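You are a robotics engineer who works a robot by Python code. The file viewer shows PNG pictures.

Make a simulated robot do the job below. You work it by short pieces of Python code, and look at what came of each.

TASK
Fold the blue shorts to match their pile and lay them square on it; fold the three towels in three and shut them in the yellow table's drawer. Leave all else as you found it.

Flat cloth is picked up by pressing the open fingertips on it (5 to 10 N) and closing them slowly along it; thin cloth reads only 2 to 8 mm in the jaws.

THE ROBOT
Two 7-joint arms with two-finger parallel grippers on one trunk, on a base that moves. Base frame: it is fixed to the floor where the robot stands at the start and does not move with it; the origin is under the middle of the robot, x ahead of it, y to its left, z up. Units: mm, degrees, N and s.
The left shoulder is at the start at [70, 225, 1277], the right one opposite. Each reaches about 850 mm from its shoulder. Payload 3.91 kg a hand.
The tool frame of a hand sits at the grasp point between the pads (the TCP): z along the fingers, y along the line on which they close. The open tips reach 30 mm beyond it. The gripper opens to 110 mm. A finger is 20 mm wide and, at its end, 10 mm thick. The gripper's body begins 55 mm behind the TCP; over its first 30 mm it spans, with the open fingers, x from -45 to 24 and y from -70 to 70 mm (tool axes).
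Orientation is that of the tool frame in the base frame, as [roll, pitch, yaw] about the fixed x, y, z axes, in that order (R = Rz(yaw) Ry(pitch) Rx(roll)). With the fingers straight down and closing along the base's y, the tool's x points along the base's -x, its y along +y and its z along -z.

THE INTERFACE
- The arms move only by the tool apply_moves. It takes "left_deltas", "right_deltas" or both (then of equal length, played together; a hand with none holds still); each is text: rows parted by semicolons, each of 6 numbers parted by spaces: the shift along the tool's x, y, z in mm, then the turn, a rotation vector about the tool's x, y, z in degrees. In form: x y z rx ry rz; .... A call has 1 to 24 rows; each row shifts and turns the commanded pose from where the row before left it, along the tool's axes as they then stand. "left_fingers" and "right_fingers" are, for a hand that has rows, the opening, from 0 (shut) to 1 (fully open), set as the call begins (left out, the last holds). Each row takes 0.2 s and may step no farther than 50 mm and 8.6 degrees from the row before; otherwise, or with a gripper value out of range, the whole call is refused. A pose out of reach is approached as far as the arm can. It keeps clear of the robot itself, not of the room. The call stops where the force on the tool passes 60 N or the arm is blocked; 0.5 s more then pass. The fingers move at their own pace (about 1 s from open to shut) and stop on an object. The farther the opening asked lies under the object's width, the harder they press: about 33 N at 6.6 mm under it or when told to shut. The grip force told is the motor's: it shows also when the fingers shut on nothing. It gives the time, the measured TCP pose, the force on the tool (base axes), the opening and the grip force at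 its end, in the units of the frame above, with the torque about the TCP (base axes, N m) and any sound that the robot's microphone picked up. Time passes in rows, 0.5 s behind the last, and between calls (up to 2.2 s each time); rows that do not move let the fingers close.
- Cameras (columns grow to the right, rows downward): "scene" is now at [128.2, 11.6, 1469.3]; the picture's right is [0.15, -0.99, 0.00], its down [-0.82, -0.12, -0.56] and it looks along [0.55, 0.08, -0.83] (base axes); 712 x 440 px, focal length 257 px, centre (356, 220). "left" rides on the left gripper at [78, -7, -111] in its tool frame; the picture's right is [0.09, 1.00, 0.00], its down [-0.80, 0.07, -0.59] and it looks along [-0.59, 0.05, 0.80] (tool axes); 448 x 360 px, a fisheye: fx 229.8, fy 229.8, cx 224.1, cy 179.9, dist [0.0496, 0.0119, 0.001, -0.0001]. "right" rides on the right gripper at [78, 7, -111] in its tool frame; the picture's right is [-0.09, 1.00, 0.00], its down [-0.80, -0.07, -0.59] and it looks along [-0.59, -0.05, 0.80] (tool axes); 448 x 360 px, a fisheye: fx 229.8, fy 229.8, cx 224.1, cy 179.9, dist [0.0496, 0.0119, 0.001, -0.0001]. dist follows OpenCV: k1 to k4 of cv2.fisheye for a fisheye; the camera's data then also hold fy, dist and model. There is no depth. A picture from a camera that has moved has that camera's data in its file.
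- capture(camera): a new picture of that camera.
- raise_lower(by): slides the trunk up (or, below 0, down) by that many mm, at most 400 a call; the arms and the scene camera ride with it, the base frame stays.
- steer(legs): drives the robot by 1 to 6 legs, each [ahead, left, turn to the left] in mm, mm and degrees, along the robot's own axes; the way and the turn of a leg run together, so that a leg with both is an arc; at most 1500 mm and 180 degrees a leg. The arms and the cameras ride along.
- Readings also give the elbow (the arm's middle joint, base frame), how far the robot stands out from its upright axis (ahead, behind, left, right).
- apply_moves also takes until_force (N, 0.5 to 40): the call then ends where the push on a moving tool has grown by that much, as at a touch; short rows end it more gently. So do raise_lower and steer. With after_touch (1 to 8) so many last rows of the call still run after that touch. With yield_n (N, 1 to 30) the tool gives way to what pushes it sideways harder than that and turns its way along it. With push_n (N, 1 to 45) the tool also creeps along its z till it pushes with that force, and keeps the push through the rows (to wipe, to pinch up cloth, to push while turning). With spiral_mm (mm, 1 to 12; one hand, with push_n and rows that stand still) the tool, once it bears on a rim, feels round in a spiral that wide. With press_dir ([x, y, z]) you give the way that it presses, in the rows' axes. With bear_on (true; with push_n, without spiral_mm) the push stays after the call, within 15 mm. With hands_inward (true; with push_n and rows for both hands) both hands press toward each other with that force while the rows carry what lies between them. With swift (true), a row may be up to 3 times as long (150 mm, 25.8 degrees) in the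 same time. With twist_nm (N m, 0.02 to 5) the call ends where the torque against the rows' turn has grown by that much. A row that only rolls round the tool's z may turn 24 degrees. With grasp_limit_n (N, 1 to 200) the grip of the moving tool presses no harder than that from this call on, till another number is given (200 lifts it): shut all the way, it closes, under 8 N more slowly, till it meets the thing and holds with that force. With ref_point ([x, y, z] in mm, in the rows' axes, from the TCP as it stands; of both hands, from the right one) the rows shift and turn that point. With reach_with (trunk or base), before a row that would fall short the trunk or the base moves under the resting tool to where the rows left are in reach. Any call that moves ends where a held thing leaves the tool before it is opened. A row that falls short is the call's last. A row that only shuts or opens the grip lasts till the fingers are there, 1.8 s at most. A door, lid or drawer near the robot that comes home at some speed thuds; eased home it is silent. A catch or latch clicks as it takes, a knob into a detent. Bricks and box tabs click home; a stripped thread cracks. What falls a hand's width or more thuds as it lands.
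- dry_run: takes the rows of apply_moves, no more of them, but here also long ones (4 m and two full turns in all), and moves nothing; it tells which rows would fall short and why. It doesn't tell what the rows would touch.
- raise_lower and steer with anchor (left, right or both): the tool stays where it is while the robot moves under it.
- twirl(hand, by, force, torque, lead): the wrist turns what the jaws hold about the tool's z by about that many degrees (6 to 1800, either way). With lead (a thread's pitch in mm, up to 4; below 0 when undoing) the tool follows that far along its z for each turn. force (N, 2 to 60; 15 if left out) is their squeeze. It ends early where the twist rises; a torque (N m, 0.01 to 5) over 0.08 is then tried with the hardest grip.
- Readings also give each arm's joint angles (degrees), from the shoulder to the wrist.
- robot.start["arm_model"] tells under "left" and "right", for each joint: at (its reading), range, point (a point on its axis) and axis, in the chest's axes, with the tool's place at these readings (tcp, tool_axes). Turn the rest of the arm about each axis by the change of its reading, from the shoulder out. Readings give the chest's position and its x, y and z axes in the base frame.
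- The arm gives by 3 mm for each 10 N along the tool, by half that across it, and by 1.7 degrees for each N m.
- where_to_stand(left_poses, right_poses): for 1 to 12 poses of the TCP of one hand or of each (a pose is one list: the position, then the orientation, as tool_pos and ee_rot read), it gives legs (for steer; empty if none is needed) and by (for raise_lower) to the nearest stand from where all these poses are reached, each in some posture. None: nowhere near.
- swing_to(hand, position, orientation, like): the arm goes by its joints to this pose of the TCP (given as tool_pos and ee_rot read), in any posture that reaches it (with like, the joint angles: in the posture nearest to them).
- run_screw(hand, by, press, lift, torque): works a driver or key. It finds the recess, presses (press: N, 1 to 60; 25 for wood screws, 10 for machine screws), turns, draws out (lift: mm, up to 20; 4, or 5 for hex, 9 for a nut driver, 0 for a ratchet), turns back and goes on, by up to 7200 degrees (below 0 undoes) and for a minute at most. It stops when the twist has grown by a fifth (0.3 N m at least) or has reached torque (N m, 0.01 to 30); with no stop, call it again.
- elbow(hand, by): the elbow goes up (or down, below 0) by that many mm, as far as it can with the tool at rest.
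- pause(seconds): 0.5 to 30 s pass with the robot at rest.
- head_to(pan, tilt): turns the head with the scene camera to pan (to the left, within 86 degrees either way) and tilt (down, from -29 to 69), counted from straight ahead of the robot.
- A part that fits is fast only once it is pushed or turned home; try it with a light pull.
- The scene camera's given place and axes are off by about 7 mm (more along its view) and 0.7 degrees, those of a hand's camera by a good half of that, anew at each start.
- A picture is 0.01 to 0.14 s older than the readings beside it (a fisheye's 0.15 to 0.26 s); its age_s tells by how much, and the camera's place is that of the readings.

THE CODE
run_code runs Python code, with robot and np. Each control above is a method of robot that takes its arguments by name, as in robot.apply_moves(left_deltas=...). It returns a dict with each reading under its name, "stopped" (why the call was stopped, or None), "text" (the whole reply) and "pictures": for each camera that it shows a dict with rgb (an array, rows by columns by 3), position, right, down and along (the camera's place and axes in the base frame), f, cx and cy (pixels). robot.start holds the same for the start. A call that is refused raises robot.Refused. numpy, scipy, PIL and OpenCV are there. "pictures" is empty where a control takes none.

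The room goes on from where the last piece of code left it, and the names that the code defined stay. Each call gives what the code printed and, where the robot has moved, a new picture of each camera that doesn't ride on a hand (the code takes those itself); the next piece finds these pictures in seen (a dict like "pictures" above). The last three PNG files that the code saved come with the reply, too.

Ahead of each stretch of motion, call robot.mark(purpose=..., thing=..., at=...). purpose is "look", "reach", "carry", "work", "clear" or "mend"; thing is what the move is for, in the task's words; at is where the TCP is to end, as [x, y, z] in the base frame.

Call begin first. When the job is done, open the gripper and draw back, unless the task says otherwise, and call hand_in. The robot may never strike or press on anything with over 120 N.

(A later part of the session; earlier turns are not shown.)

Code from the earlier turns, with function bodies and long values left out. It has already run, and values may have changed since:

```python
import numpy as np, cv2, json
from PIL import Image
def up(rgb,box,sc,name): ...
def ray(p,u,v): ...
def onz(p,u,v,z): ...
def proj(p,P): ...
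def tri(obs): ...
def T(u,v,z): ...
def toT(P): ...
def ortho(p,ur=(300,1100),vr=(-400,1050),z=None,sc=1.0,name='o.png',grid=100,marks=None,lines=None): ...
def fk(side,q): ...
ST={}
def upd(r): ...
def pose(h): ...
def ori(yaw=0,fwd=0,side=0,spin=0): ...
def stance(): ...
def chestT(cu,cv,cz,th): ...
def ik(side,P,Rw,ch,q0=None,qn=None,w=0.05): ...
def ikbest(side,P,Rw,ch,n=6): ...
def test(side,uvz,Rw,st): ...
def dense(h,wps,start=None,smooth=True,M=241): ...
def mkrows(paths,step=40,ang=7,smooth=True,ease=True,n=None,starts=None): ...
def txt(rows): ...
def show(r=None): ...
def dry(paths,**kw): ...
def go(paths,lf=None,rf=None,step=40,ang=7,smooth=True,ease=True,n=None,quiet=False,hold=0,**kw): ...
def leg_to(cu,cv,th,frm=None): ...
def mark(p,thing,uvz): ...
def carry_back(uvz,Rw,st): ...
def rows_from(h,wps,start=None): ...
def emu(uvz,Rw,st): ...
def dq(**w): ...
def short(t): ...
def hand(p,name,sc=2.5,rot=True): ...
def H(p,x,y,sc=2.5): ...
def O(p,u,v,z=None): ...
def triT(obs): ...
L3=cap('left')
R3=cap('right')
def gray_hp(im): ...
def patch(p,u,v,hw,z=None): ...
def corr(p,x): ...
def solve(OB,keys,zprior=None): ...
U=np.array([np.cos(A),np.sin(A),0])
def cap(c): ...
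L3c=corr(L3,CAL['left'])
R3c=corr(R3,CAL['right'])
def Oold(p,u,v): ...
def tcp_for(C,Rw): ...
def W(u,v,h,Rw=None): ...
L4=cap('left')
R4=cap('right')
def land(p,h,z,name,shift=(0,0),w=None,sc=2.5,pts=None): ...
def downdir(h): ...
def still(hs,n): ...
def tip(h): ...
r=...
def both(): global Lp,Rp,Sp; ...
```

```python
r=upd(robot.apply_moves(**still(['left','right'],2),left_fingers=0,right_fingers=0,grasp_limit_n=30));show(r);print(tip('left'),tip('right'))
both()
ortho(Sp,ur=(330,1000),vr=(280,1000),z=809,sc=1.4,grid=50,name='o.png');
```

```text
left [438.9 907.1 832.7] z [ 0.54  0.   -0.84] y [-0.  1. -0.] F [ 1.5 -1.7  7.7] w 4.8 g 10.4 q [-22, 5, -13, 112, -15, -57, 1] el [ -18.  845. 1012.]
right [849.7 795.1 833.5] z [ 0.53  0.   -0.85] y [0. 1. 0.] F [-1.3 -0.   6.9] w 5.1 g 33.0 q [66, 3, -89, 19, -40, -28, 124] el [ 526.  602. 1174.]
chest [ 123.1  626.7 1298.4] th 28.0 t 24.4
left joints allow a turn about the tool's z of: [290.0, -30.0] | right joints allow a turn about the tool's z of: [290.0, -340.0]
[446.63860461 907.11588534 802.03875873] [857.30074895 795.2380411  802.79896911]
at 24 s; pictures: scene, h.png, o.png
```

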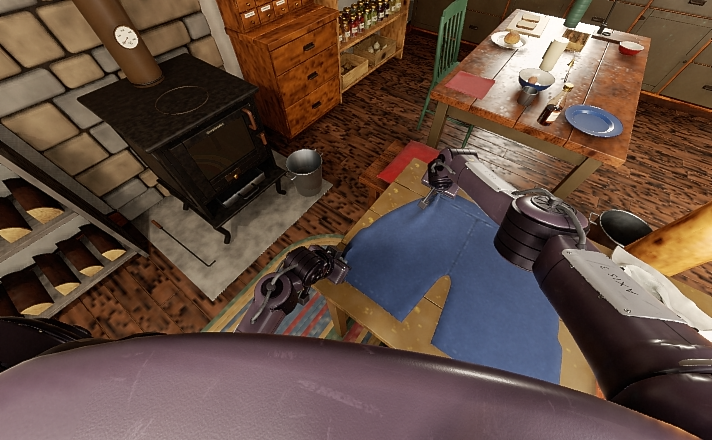

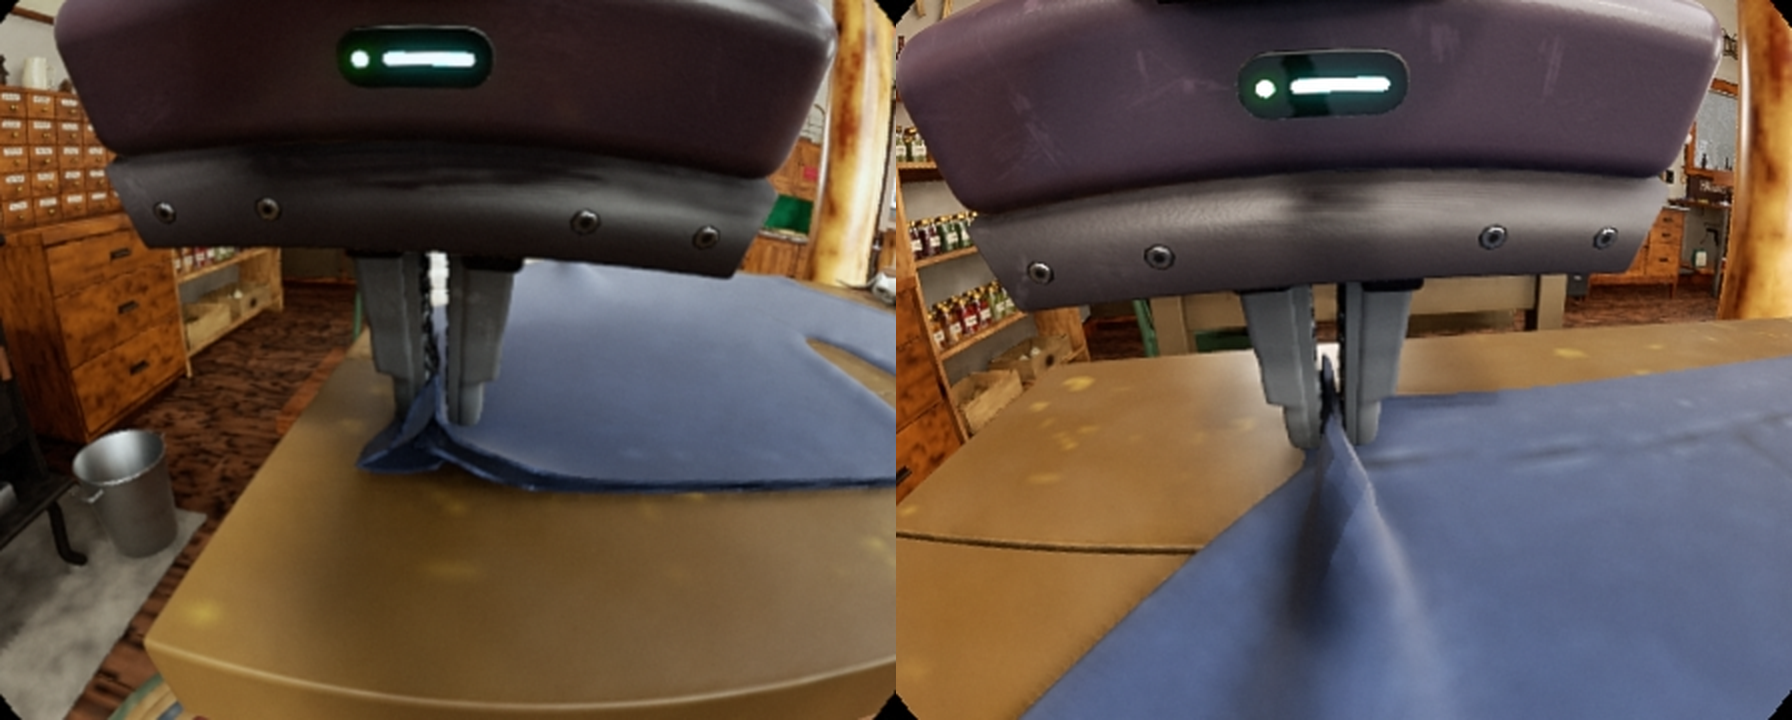

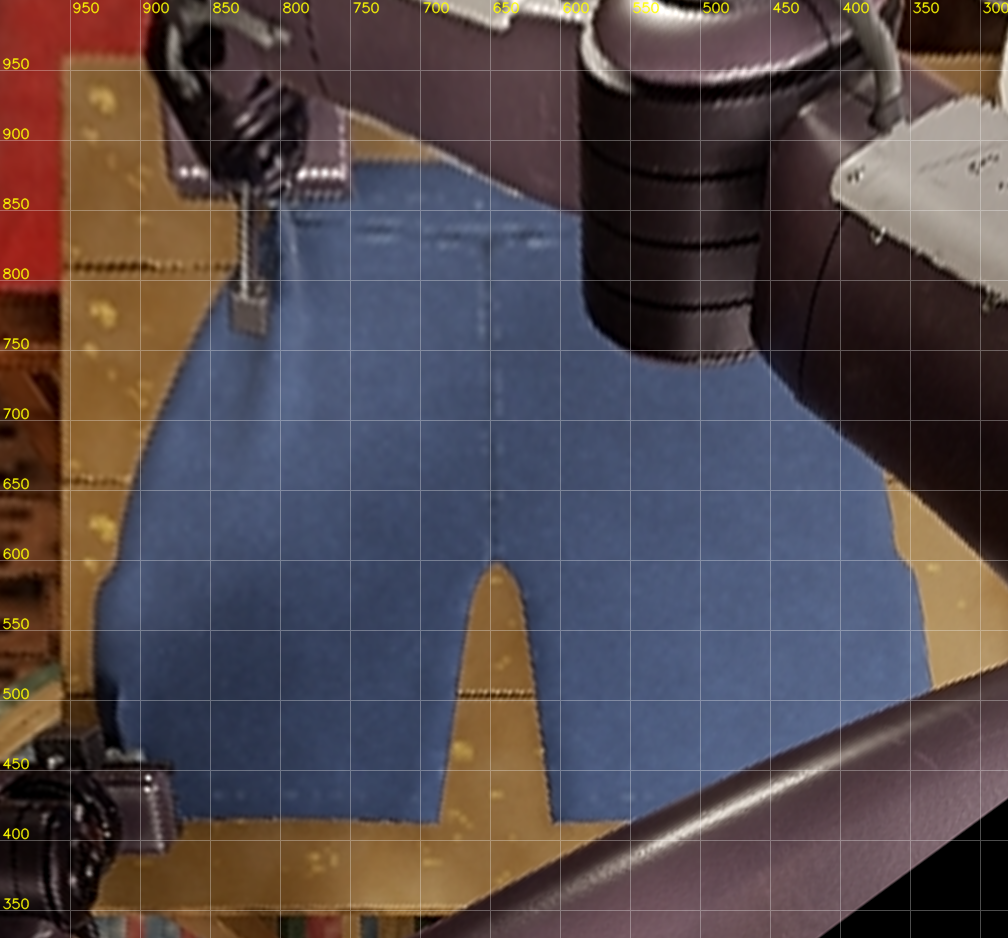

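```python
mark('work','blue shorts',W(445,397,8)[0])
PA={'left':[W(446,900,22),W(446,835,110),W(446,742,180)],'right':[W(857,792,15),W(857,768,60),W(857,735,97)]}
dry(PA,step=28)
go(PA,step=28)
both()
```

```text
dry 11 every row is in reach
left [ 439.8  741.3 1012.3] z [ 0.52  0.01 -0.85] y [-0.    1.    0.01] F [ 2.5  1.5 -1.1] w 3.9 g 33.1 q [15, 20, -66, 132, 11, -95, 32] el [ 106.  984. 1022.]
right [850.7 734.5 929.6] z [ 0.52 -0.   -0.85] y [ 0.  1. -0.] F [-1.2 -0.7 -2. ] w 5.1 g 33.0 q [73, 28, -86, 57, -58, -36, 137] el [ 575.  488. 1221.]
chest [ 126.1  627.1 1298.8] th 28.0 t 27.7
left joints allow a turn about the tool's z of: [240.0, -160.0] | right joints allow a turn about the tool's z of: [200.0, -340.0]
at 28 s; pictures: scene, h.png
```

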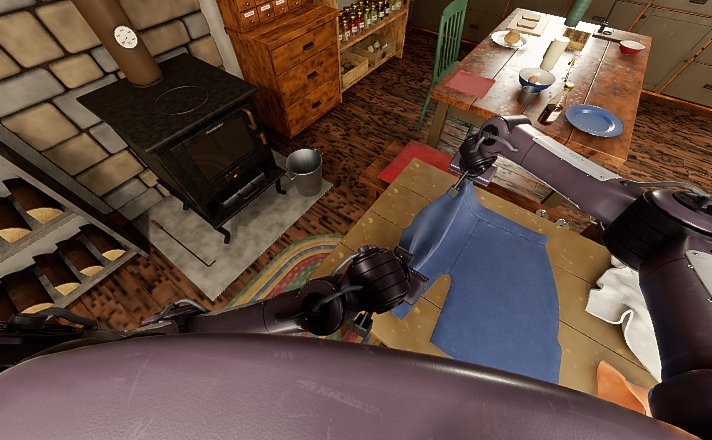

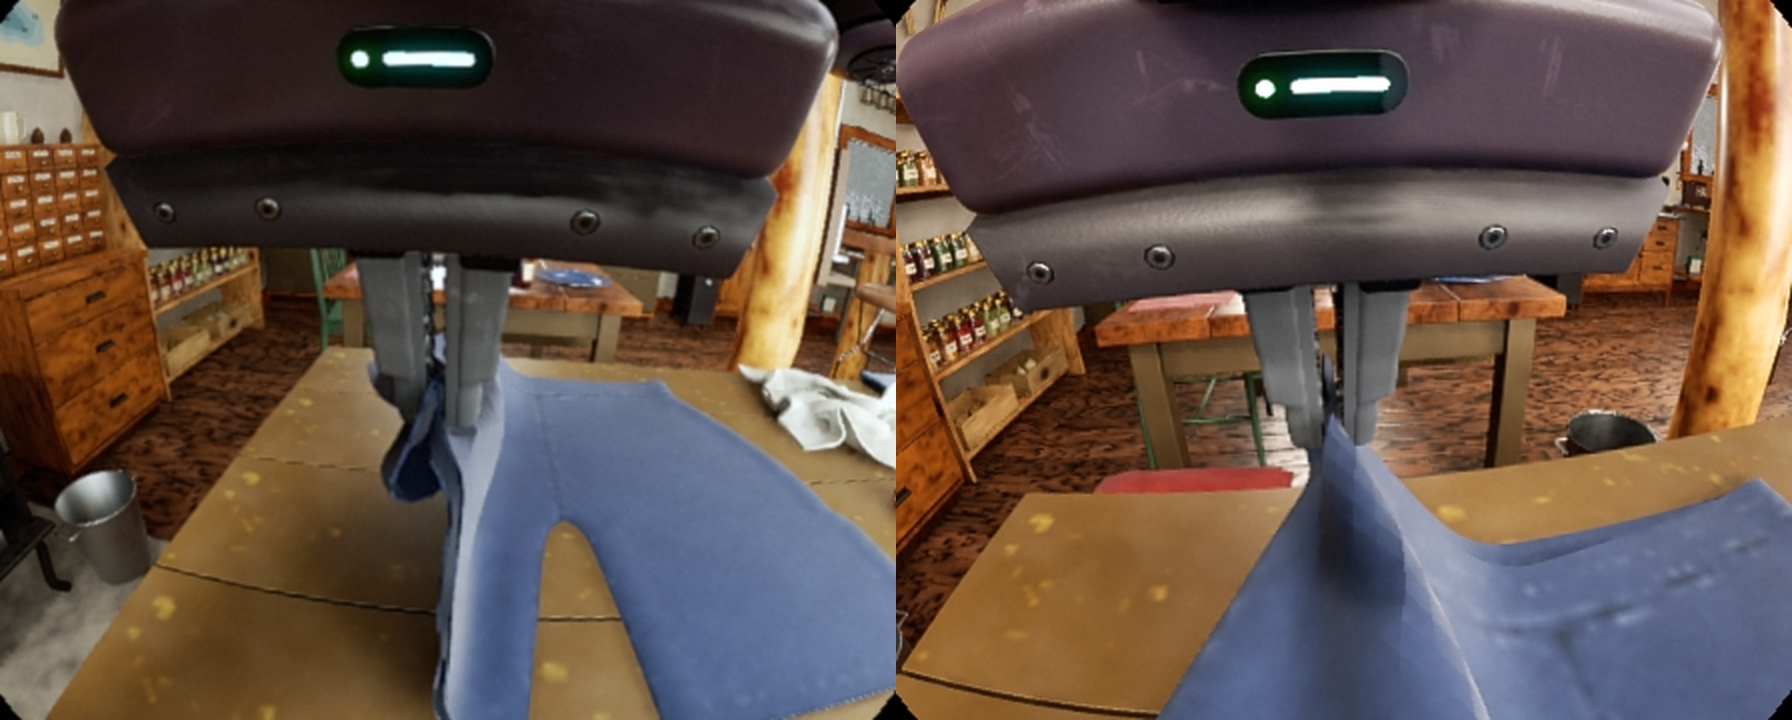

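```python
c,th=stance()
r=upd(robot.steer(legs=[leg_to(c[0],c[1]-165,th)]));show(r)
both()
ortho(Sp,ur=(330,1000),vr=(280,1000),z=809,sc=1.4,grid=50,name='o.png');
```

```text
left [ 438.2  579.  1010.8] z [ 0.52  0.   -0.85] y [-0.  1.  0.] F [ 1.9  1.1 -0.1] w 3.9 g 33.2 q [17, 19, -68, 130, 10, -96, 34] el [ 115.  819. 1023.]
right [849.6 571.4 928.1] z [ 0.52 -0.   -0.85] y [-0.    1.   -0.01] F [-0.2 -0.1 -1.3] w 5.1 g 33.1 q [73, 29, -86, 58, -57, -35, 137] el [ 574.  317. 1221.]
chest [ 121.3  475.4 1297.6] th 28.1 t 29.8
at 30 s; pictures: scene, h.png, o.png
```

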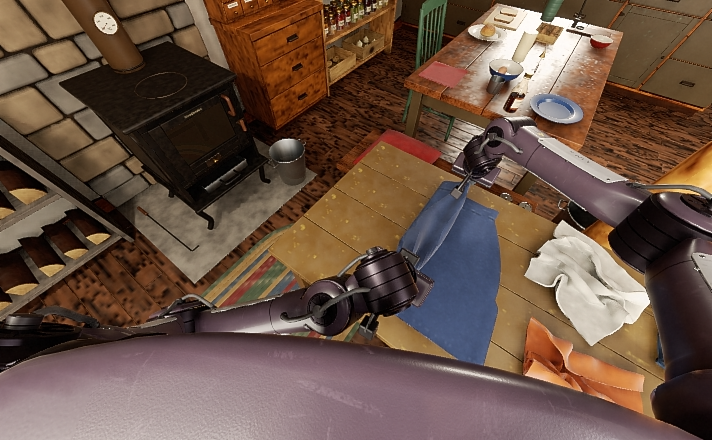

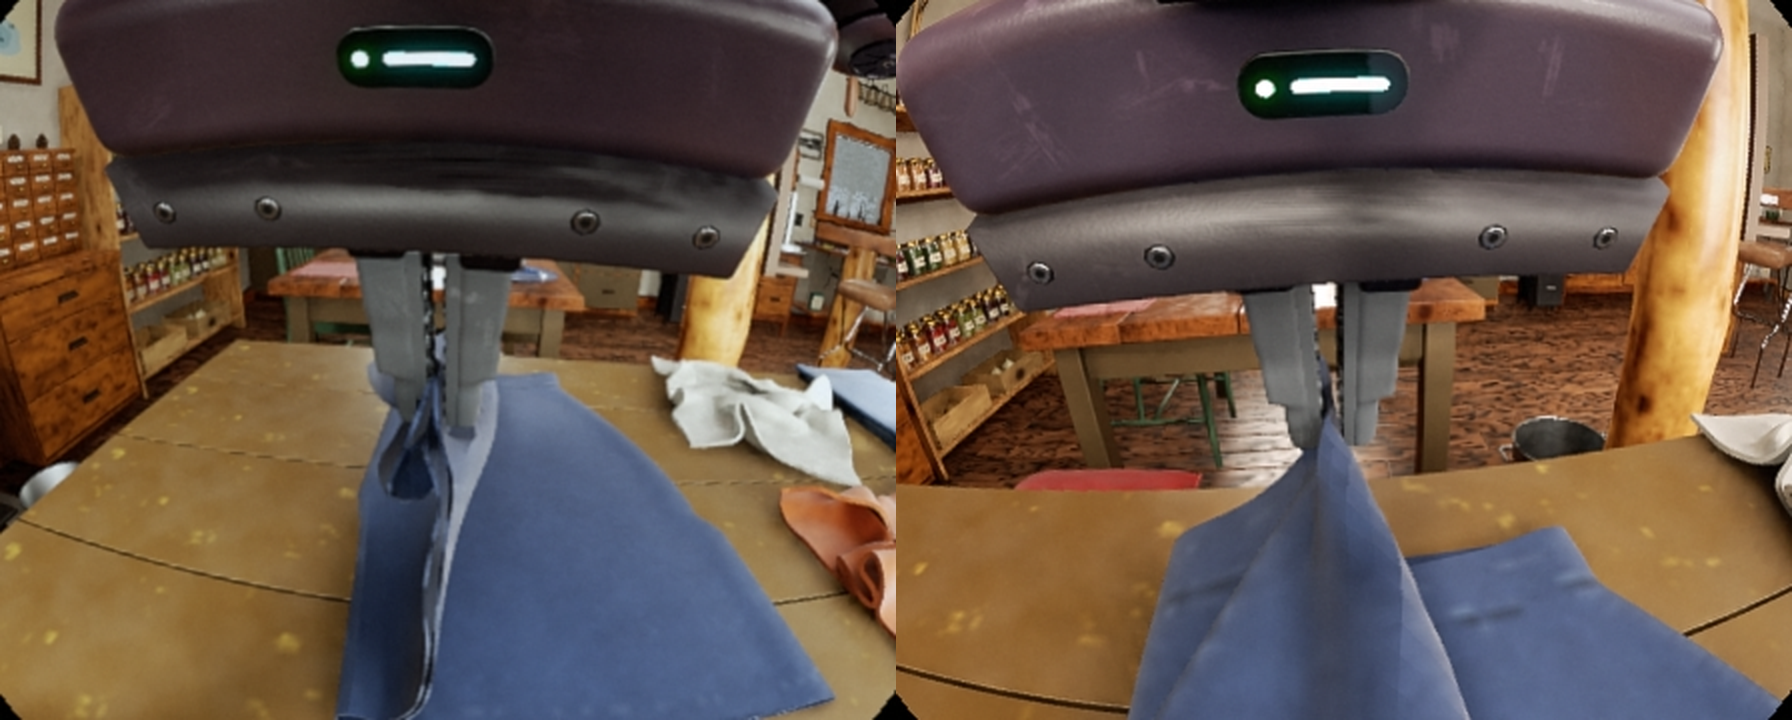

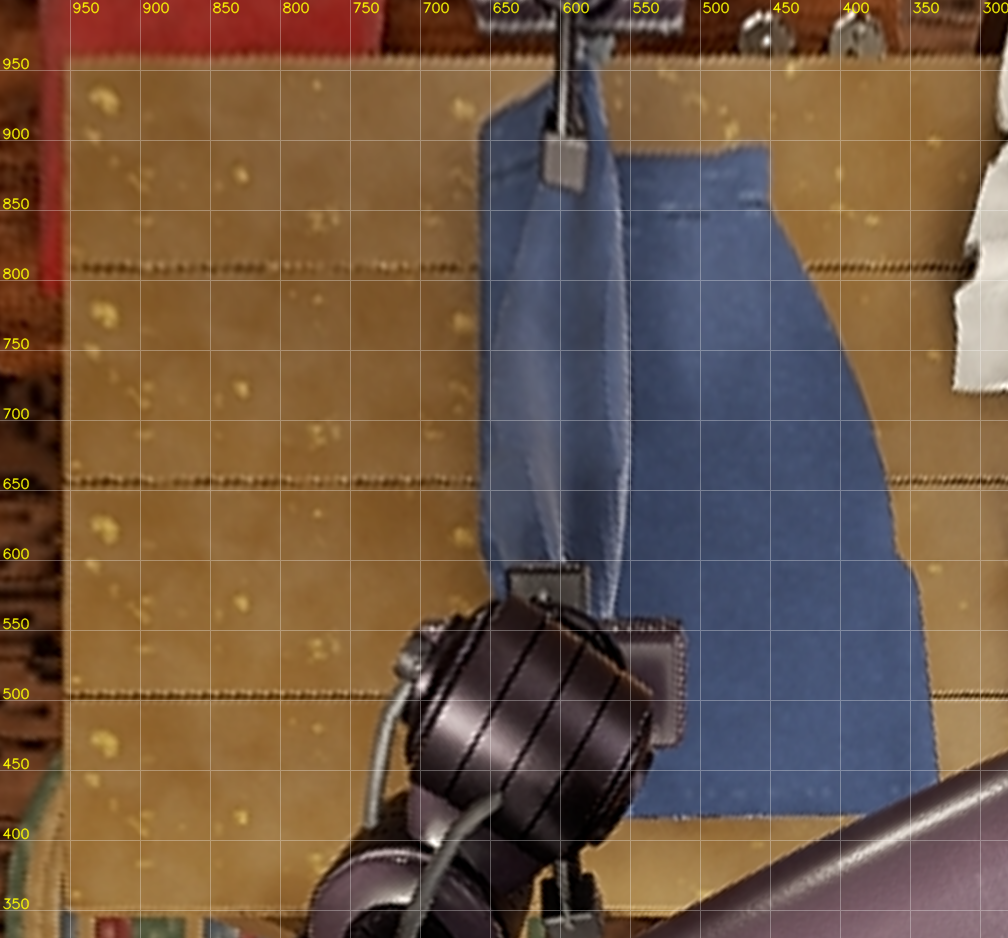

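```python
c,th=stance()
r=upd(robot.steer(legs=[leg_to(124,315,th)],anchor='both'));show(r)
PC={'left':[W(448,500,130),W(450,425,55),W(450,396,10)],'right':[W(857,552,72),W(857,528,38),W(857,519,12)]}
d=dry(PC,step=28)
```

```text
left [ 437.9  580.4 1010.4] z [ 0.52  0.   -0.85] y [-0.  1.  0.] F [ 1.1 -0.5 -2.2] w 3.9 g 32.9 q [-14, 4, -24, 136, 14, -90, -18] el [  23.  530. 1003.]
right [850.9 574.9 927. ] z [ 0.53 -0.   -0.85] y [-0.    1.   -0.01] F [-0.5 -0.8  0.1] w 5.1 g 32.6 q [69, -10, -41, 7, -12, -53, 70] el [ 502.  338. 1208.]
chest [ 123.6  316.6 1298.2] th 28.1 t 35.3
dry 10 every row is in reach
at 35 s; pictures: scene
```

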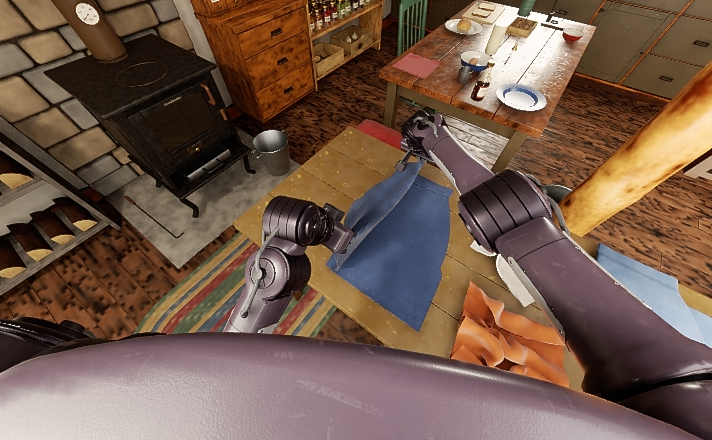

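```python
go(PC,step=28)
both()
ortho(Sp,ur=(330,1000),vr=(200,800),z=812,sc=1.5,grid=50,name='o.png');
```

```text
left [443.8 395.6 847.2] z [ 0.53 -0.   -0.85] y [0. 1. 0.] F [2.4 2.2 0. ] w 3.9 g 33.2 q [13, 20, -81, 108, 30, -69, 26] el [  95.  649. 1017.]
right [848.3 517.8 849.4] z [ 0.53 -0.   -0.85] y [ 0.  1. -0.] F [-1.1 -0.6 -0.4] w 5.1 g 33.1 q [57, 1, -48, 23, -15, -51, 78] el [ 509.  280. 1144.]
chest [ 123.5  315.6 1298.2] th 28.1 t 37.9
left joints allow a turn about the tool's z of: [320.0, -120.0] | right joints allow a turn about the tool's z of: [150.0, -260.0]
at 38 s; pictures: scene, h.png, o.png
```

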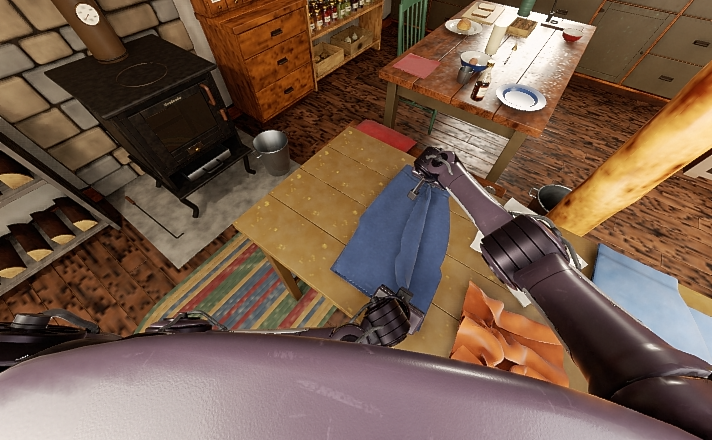

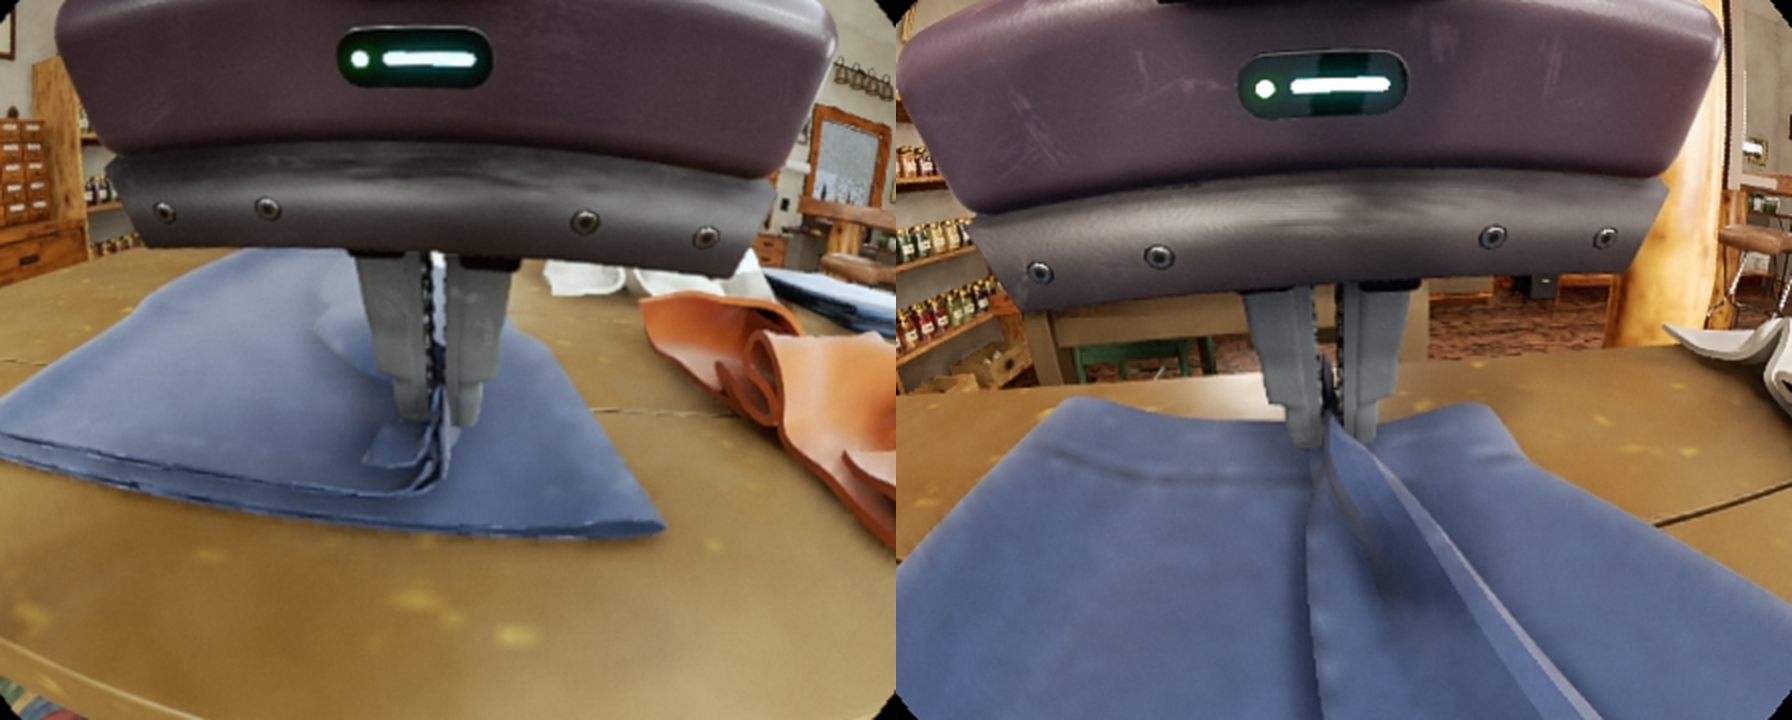

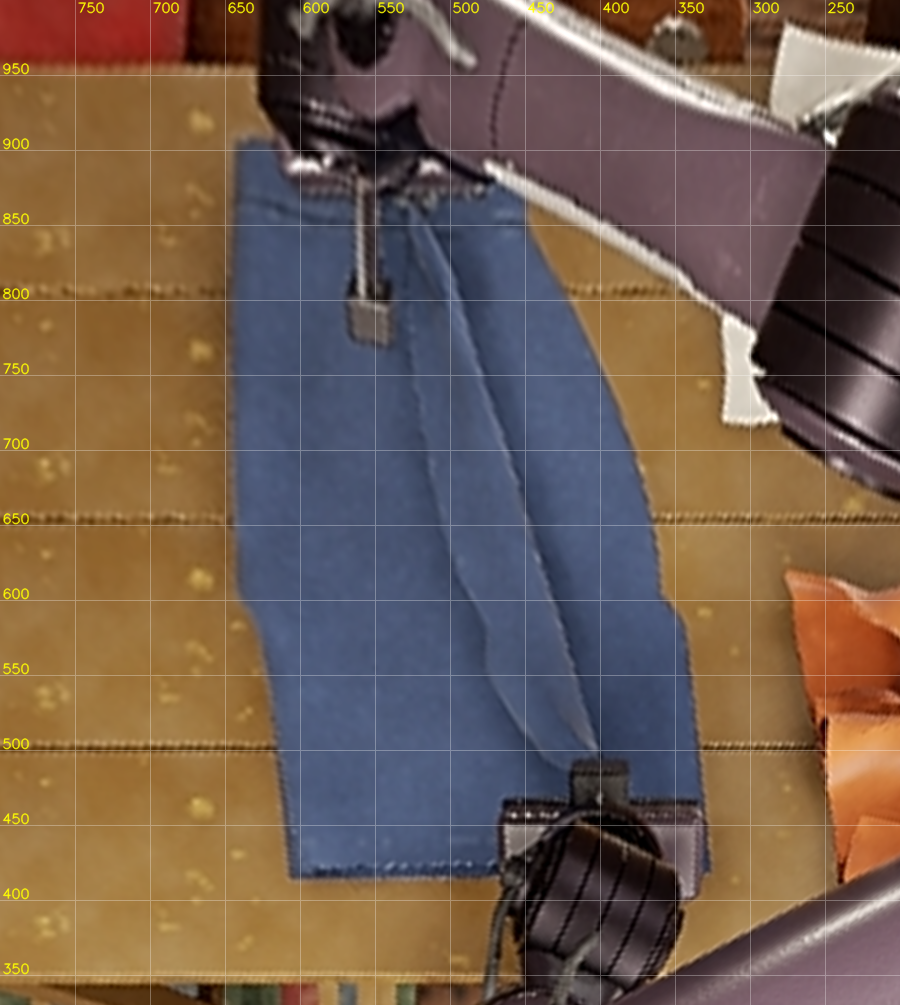

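```python
mark('clear','blue shorts',W(450,330,25)[0])
r=upd(robot.apply_moves(**still(['left','right'],2),left_fingers=0.5,right_fingers=0.5));show(r)
both()
ortho(Sp,ur=(330,1000),vr=(200,800),z=812,sc=1.5,grid=50,name='o.png');
```

```text
left [442.5 393.6 848.1] z [ 0.53  0.   -0.85] y [0. 1. 0.] F [-0.5  0.9 -0.9] w 55.4 g 0.1 q [13, 19, -82, 108, 30, -69, 26] el [  99.  650. 1017.]
right [849.  517.2 849.2] z [ 0.53 -0.   -0.85] y [-0.  1. -0.] F [ 0.5  0.  -0.6] w 54.7 g 0.1 q [57, 0, -47, 22, -15, -51, 77] el [ 509.  281. 1146.]
chest [ 123.7  315.6 1298.2] th 28.1 t 39.8
left joints allow a turn about the tool's z of: [320.0, -120.0] | right joints allow a turn about the tool's z of: [150.0, -260.0]
at 40 s; pictures: scene, h.png, o.png
```

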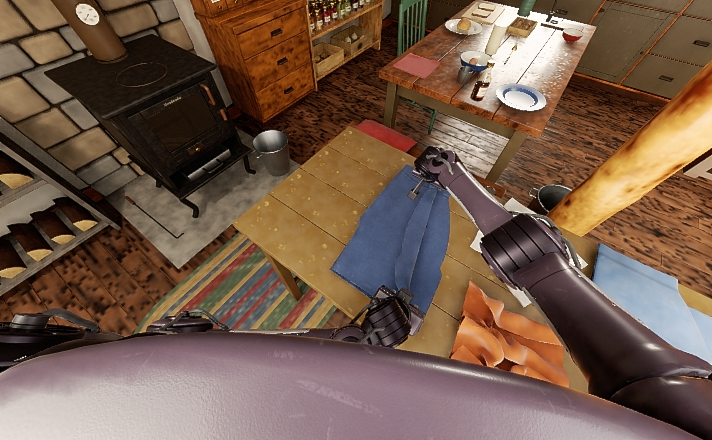

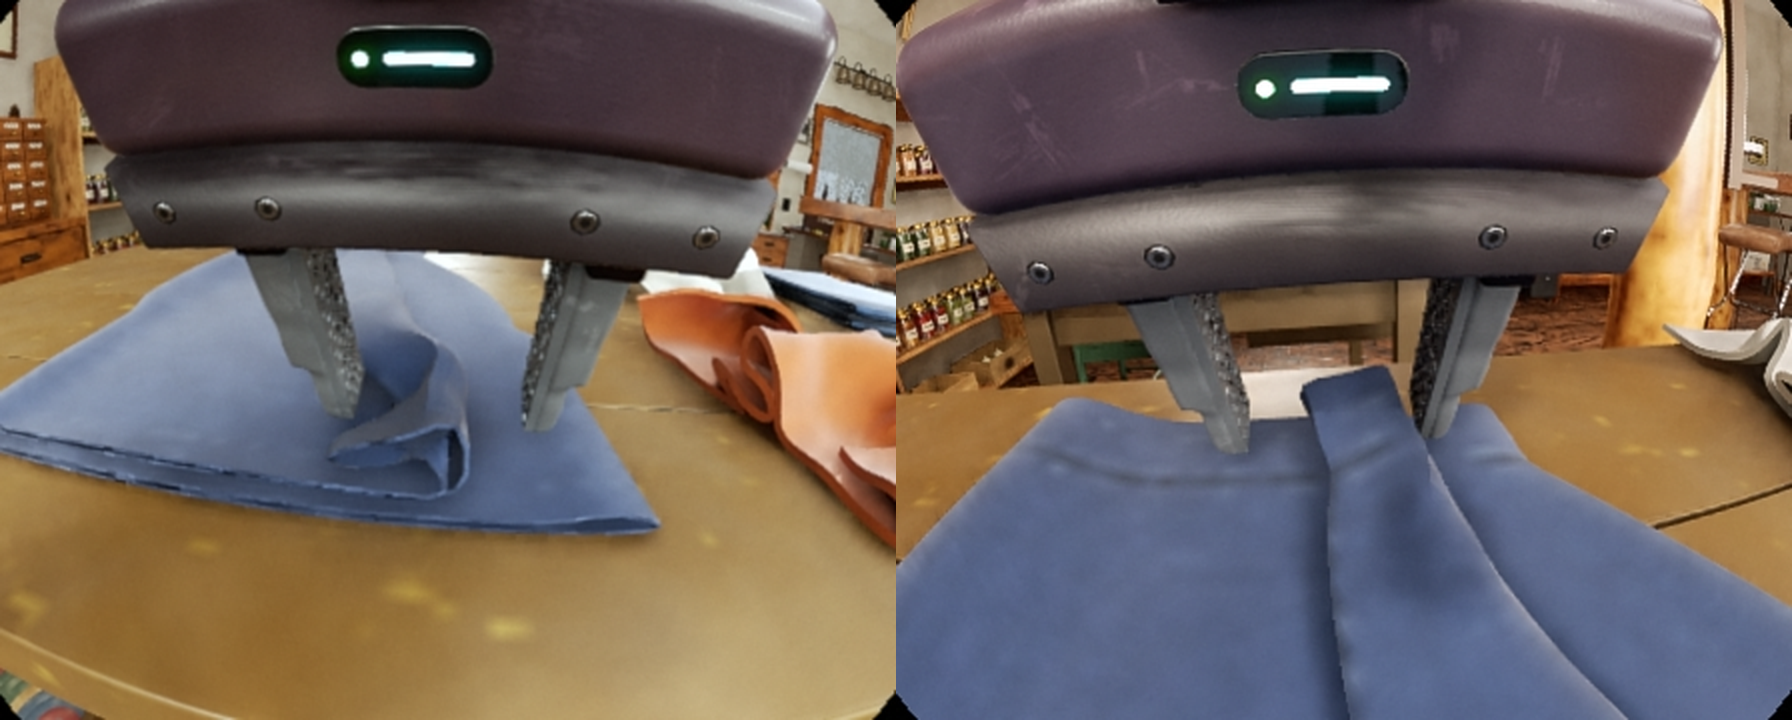

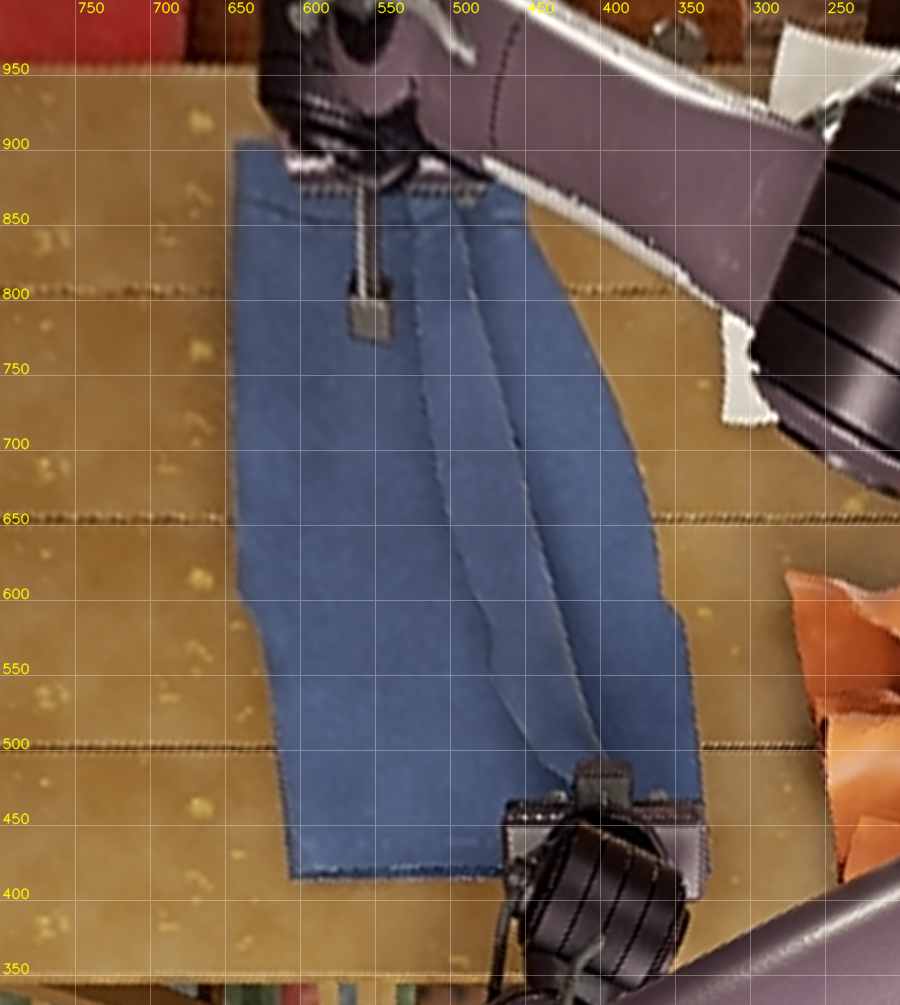

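```python
mark('work','blue shorts',W(452,305,10)[0])
PS={'left':[W(452,338,9)],'right':[W(857,460,10)]}
d=dry({'left':[W(452,338,9),W(452,305,9)],'right':[W(857,460,10),W(857,425,10)]},step=15)
go(PS,step=15)
both()
ortho(Sp,ur=(330,1000),vr=(200,800),z=812,sc=1.5,grid=50,name='o.png');
```

```text
dry 8 every row is in reach
left [445.2 337.5 845.7] z [ 0.53  0.   -0.85] y [0. 1. 0.] F [0.2 0.8 0.8] w 55.4 g 0.2 q [18, 11, -91, 101, 38, -72, 28] el [ 141.  621. 1015.]
right [848.8 457.1 848.3] z [ 0.53  0.   -0.85] y [-0.  1.  0.] F [-0.4  0.4 -0.4] w 54.7 g 0.1 q [47, 14, -45, 45, -21, -56, 81] el [ 513.  201. 1108.]
chest [ 123.7  314.9 1298.2] th 28.1 t 41.9
left joints allow a turn about the tool's z of: [300.0, -110.0] | right joints allow a turn about the tool's z of: [190.0, -340.0]
at 42 s; pictures: scene, h.png, o.png
```

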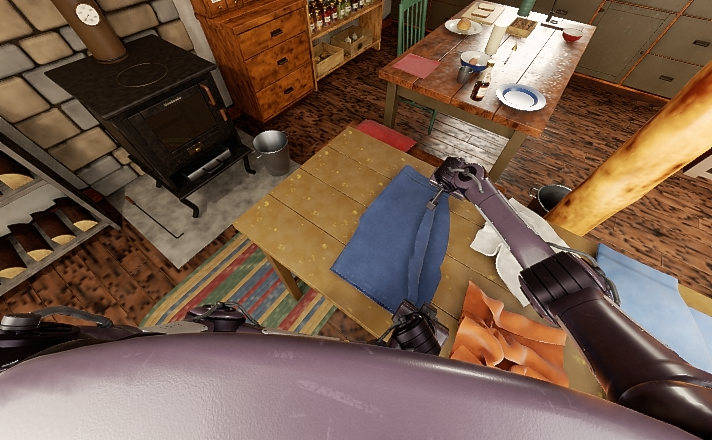

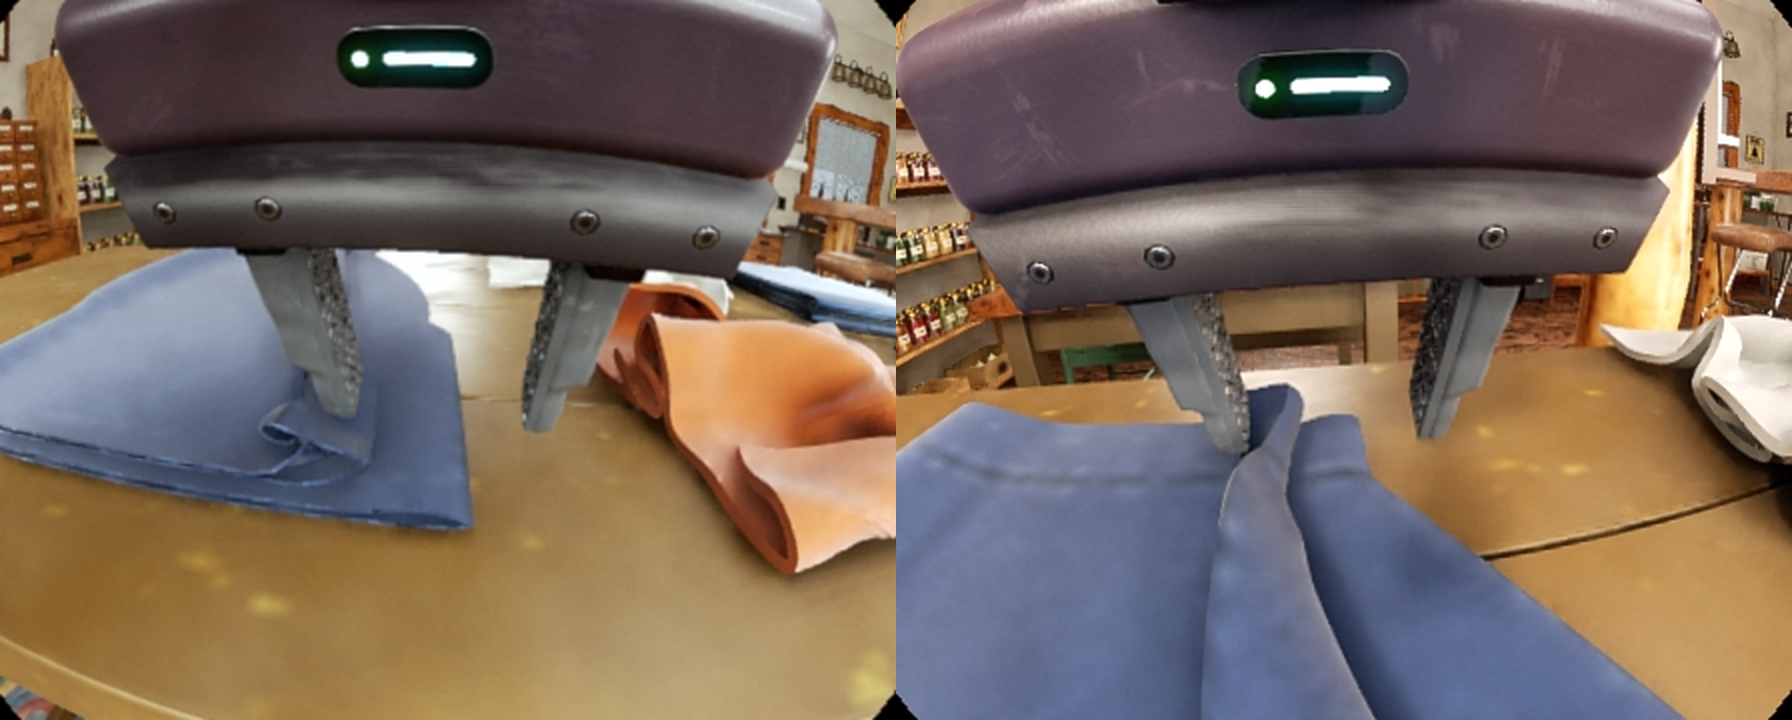

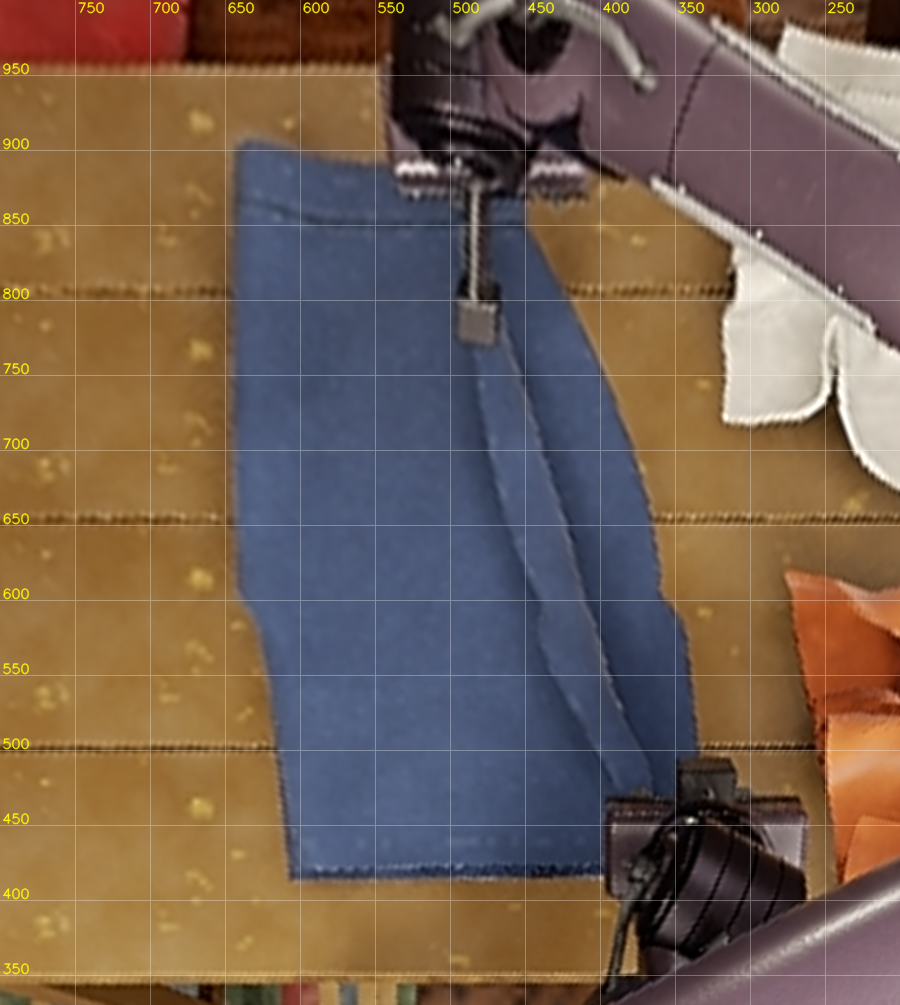

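```python
go({'left':[W(452,292,8)],'right':[W(857,415,9)]},step=15,lf=0.42)
both()
ortho(Sp,ur=(330,1000),vr=(200,800),z=812,sc=1.5,grid=50,name='o.png');
```

```text
left [444.1 292.6 845.2] z [ 0.53  0.   -0.85] y [0. 1. 0.] F [ 1.2 -0.6 -1.6] w 46.5 g 0.1 q [20, 3, -97, 95, 42, -74, 30] el [ 166.  590. 1015.]
right [849.3 415.4 845.2] z [ 0.53 -0.   -0.85] y [-0.  1. -0.] F [ 0.7 -0.6 -1.6] w 54.7 g 0.0 q [42, 20, -42, 53, -24, -57, 82] el [ 510.  163. 1098.]
chest [ 124.   314.4 1298.2] th 28.1 t 44.4
left joints allow a turn about the tool's z of: [280.0, -90.0] | right joints allow a turn about the tool's z of: [190.0, -340.0]
at 44 s; pictures: scene, h.png, o.png
```

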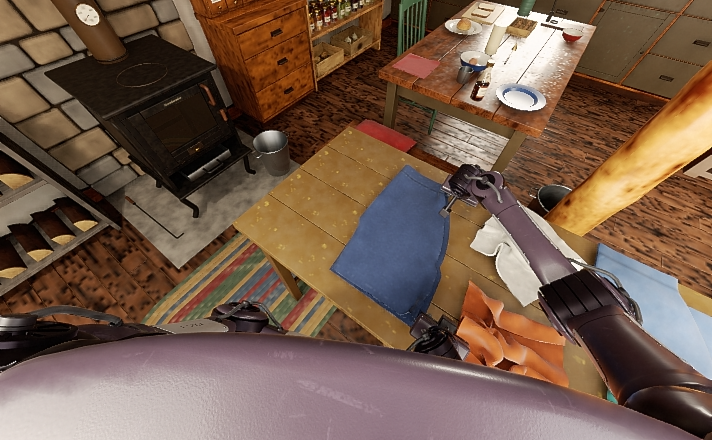

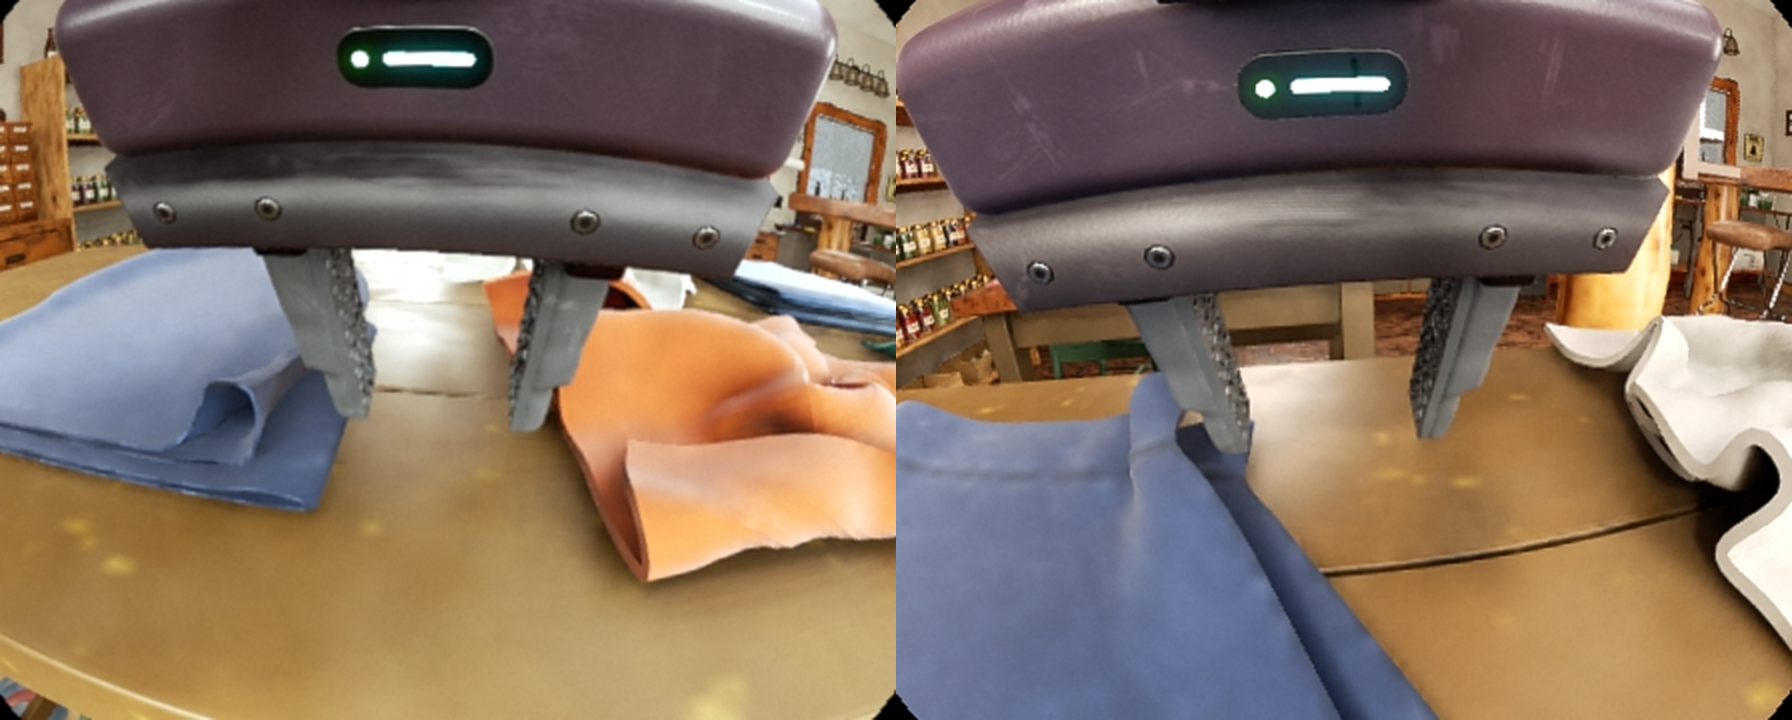

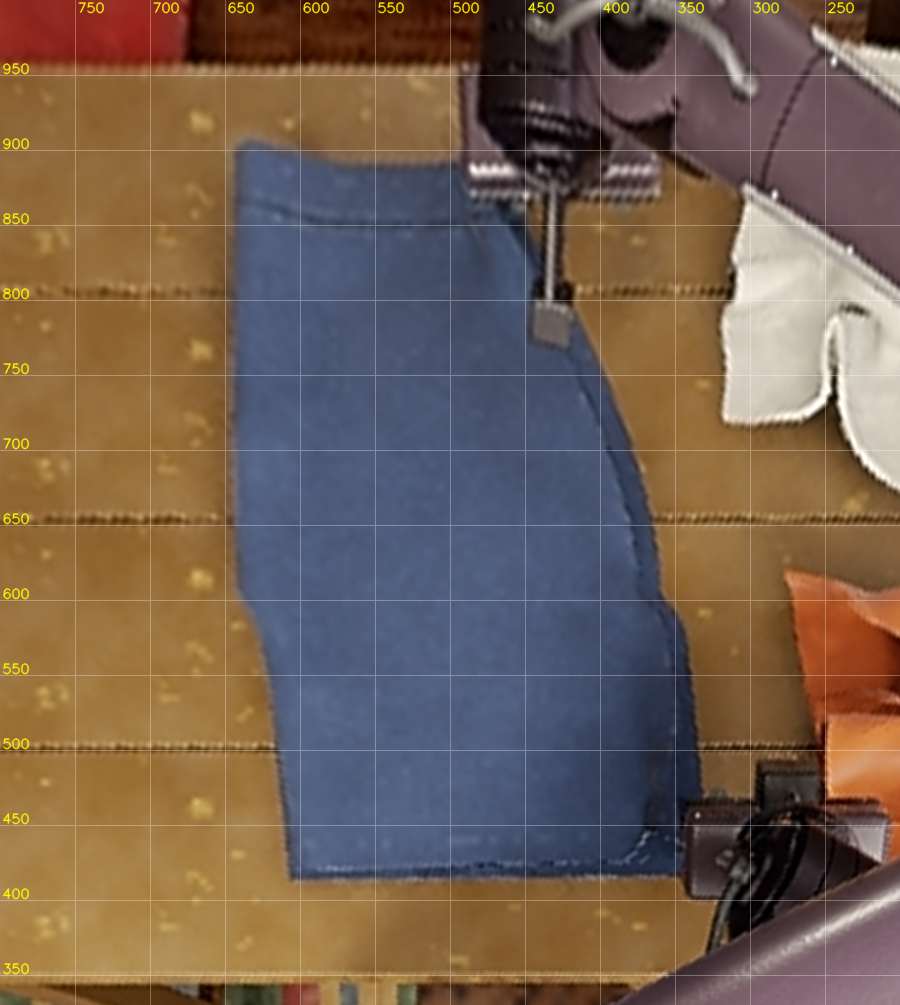

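```python
def zoom(p,box,sc,name):
    # box in the 896x720 turned picture
    x0,y0,x1,y1=[b/2 for b in box]
    Image.fromarray(p['rgb']).rotate(180).resize((int((x1-x0)*sc),int((y1-y0)*sc)),Image.BICUBIC,box=(x0,y0,x1,y1)).save(name)
zoom(Lp,(80,300,420,560),7,'l.png');zoom(Rp,(150,330,450,600),7,'r.png')
def H2(p,x,y): return H(p,x,y,2)
for nm,(x,y),z in [('hem lower corner',(320,511),808),('top corner',(245,462),811),('ridge base in',(180,443),812)]:
    print(nm,toT(onz(*H2(Lp,x,y),z)).round())
def onu(p,x,y,u):
    o,d=ray(p,x,y); return toT(o+d*(u-o@U)/(d@U))
print('apex',onu(*H2(Lp,215,381),425).round(),onu(*H2(Lp,255,405),425).round())
print('waist apex',onu(*H2(Rp,255,375),888).round(),'base',onu(*H2(Rp,233,415),888).round(),'low corner',onu(*H2(Rp,355,422),888).round())
```

```text
hem lower corner [413. 325. 808.]
top corner [428. 356. 811.]
ridge base in [432. 384. 812.]
apex [425. 359. 841.] [425. 347. 835.]
waist apex [888. 490. 836.] base [888. 503. 819.] low corner [888. 452. 813.]
at 44 s; pictures: l.png, r.png
```

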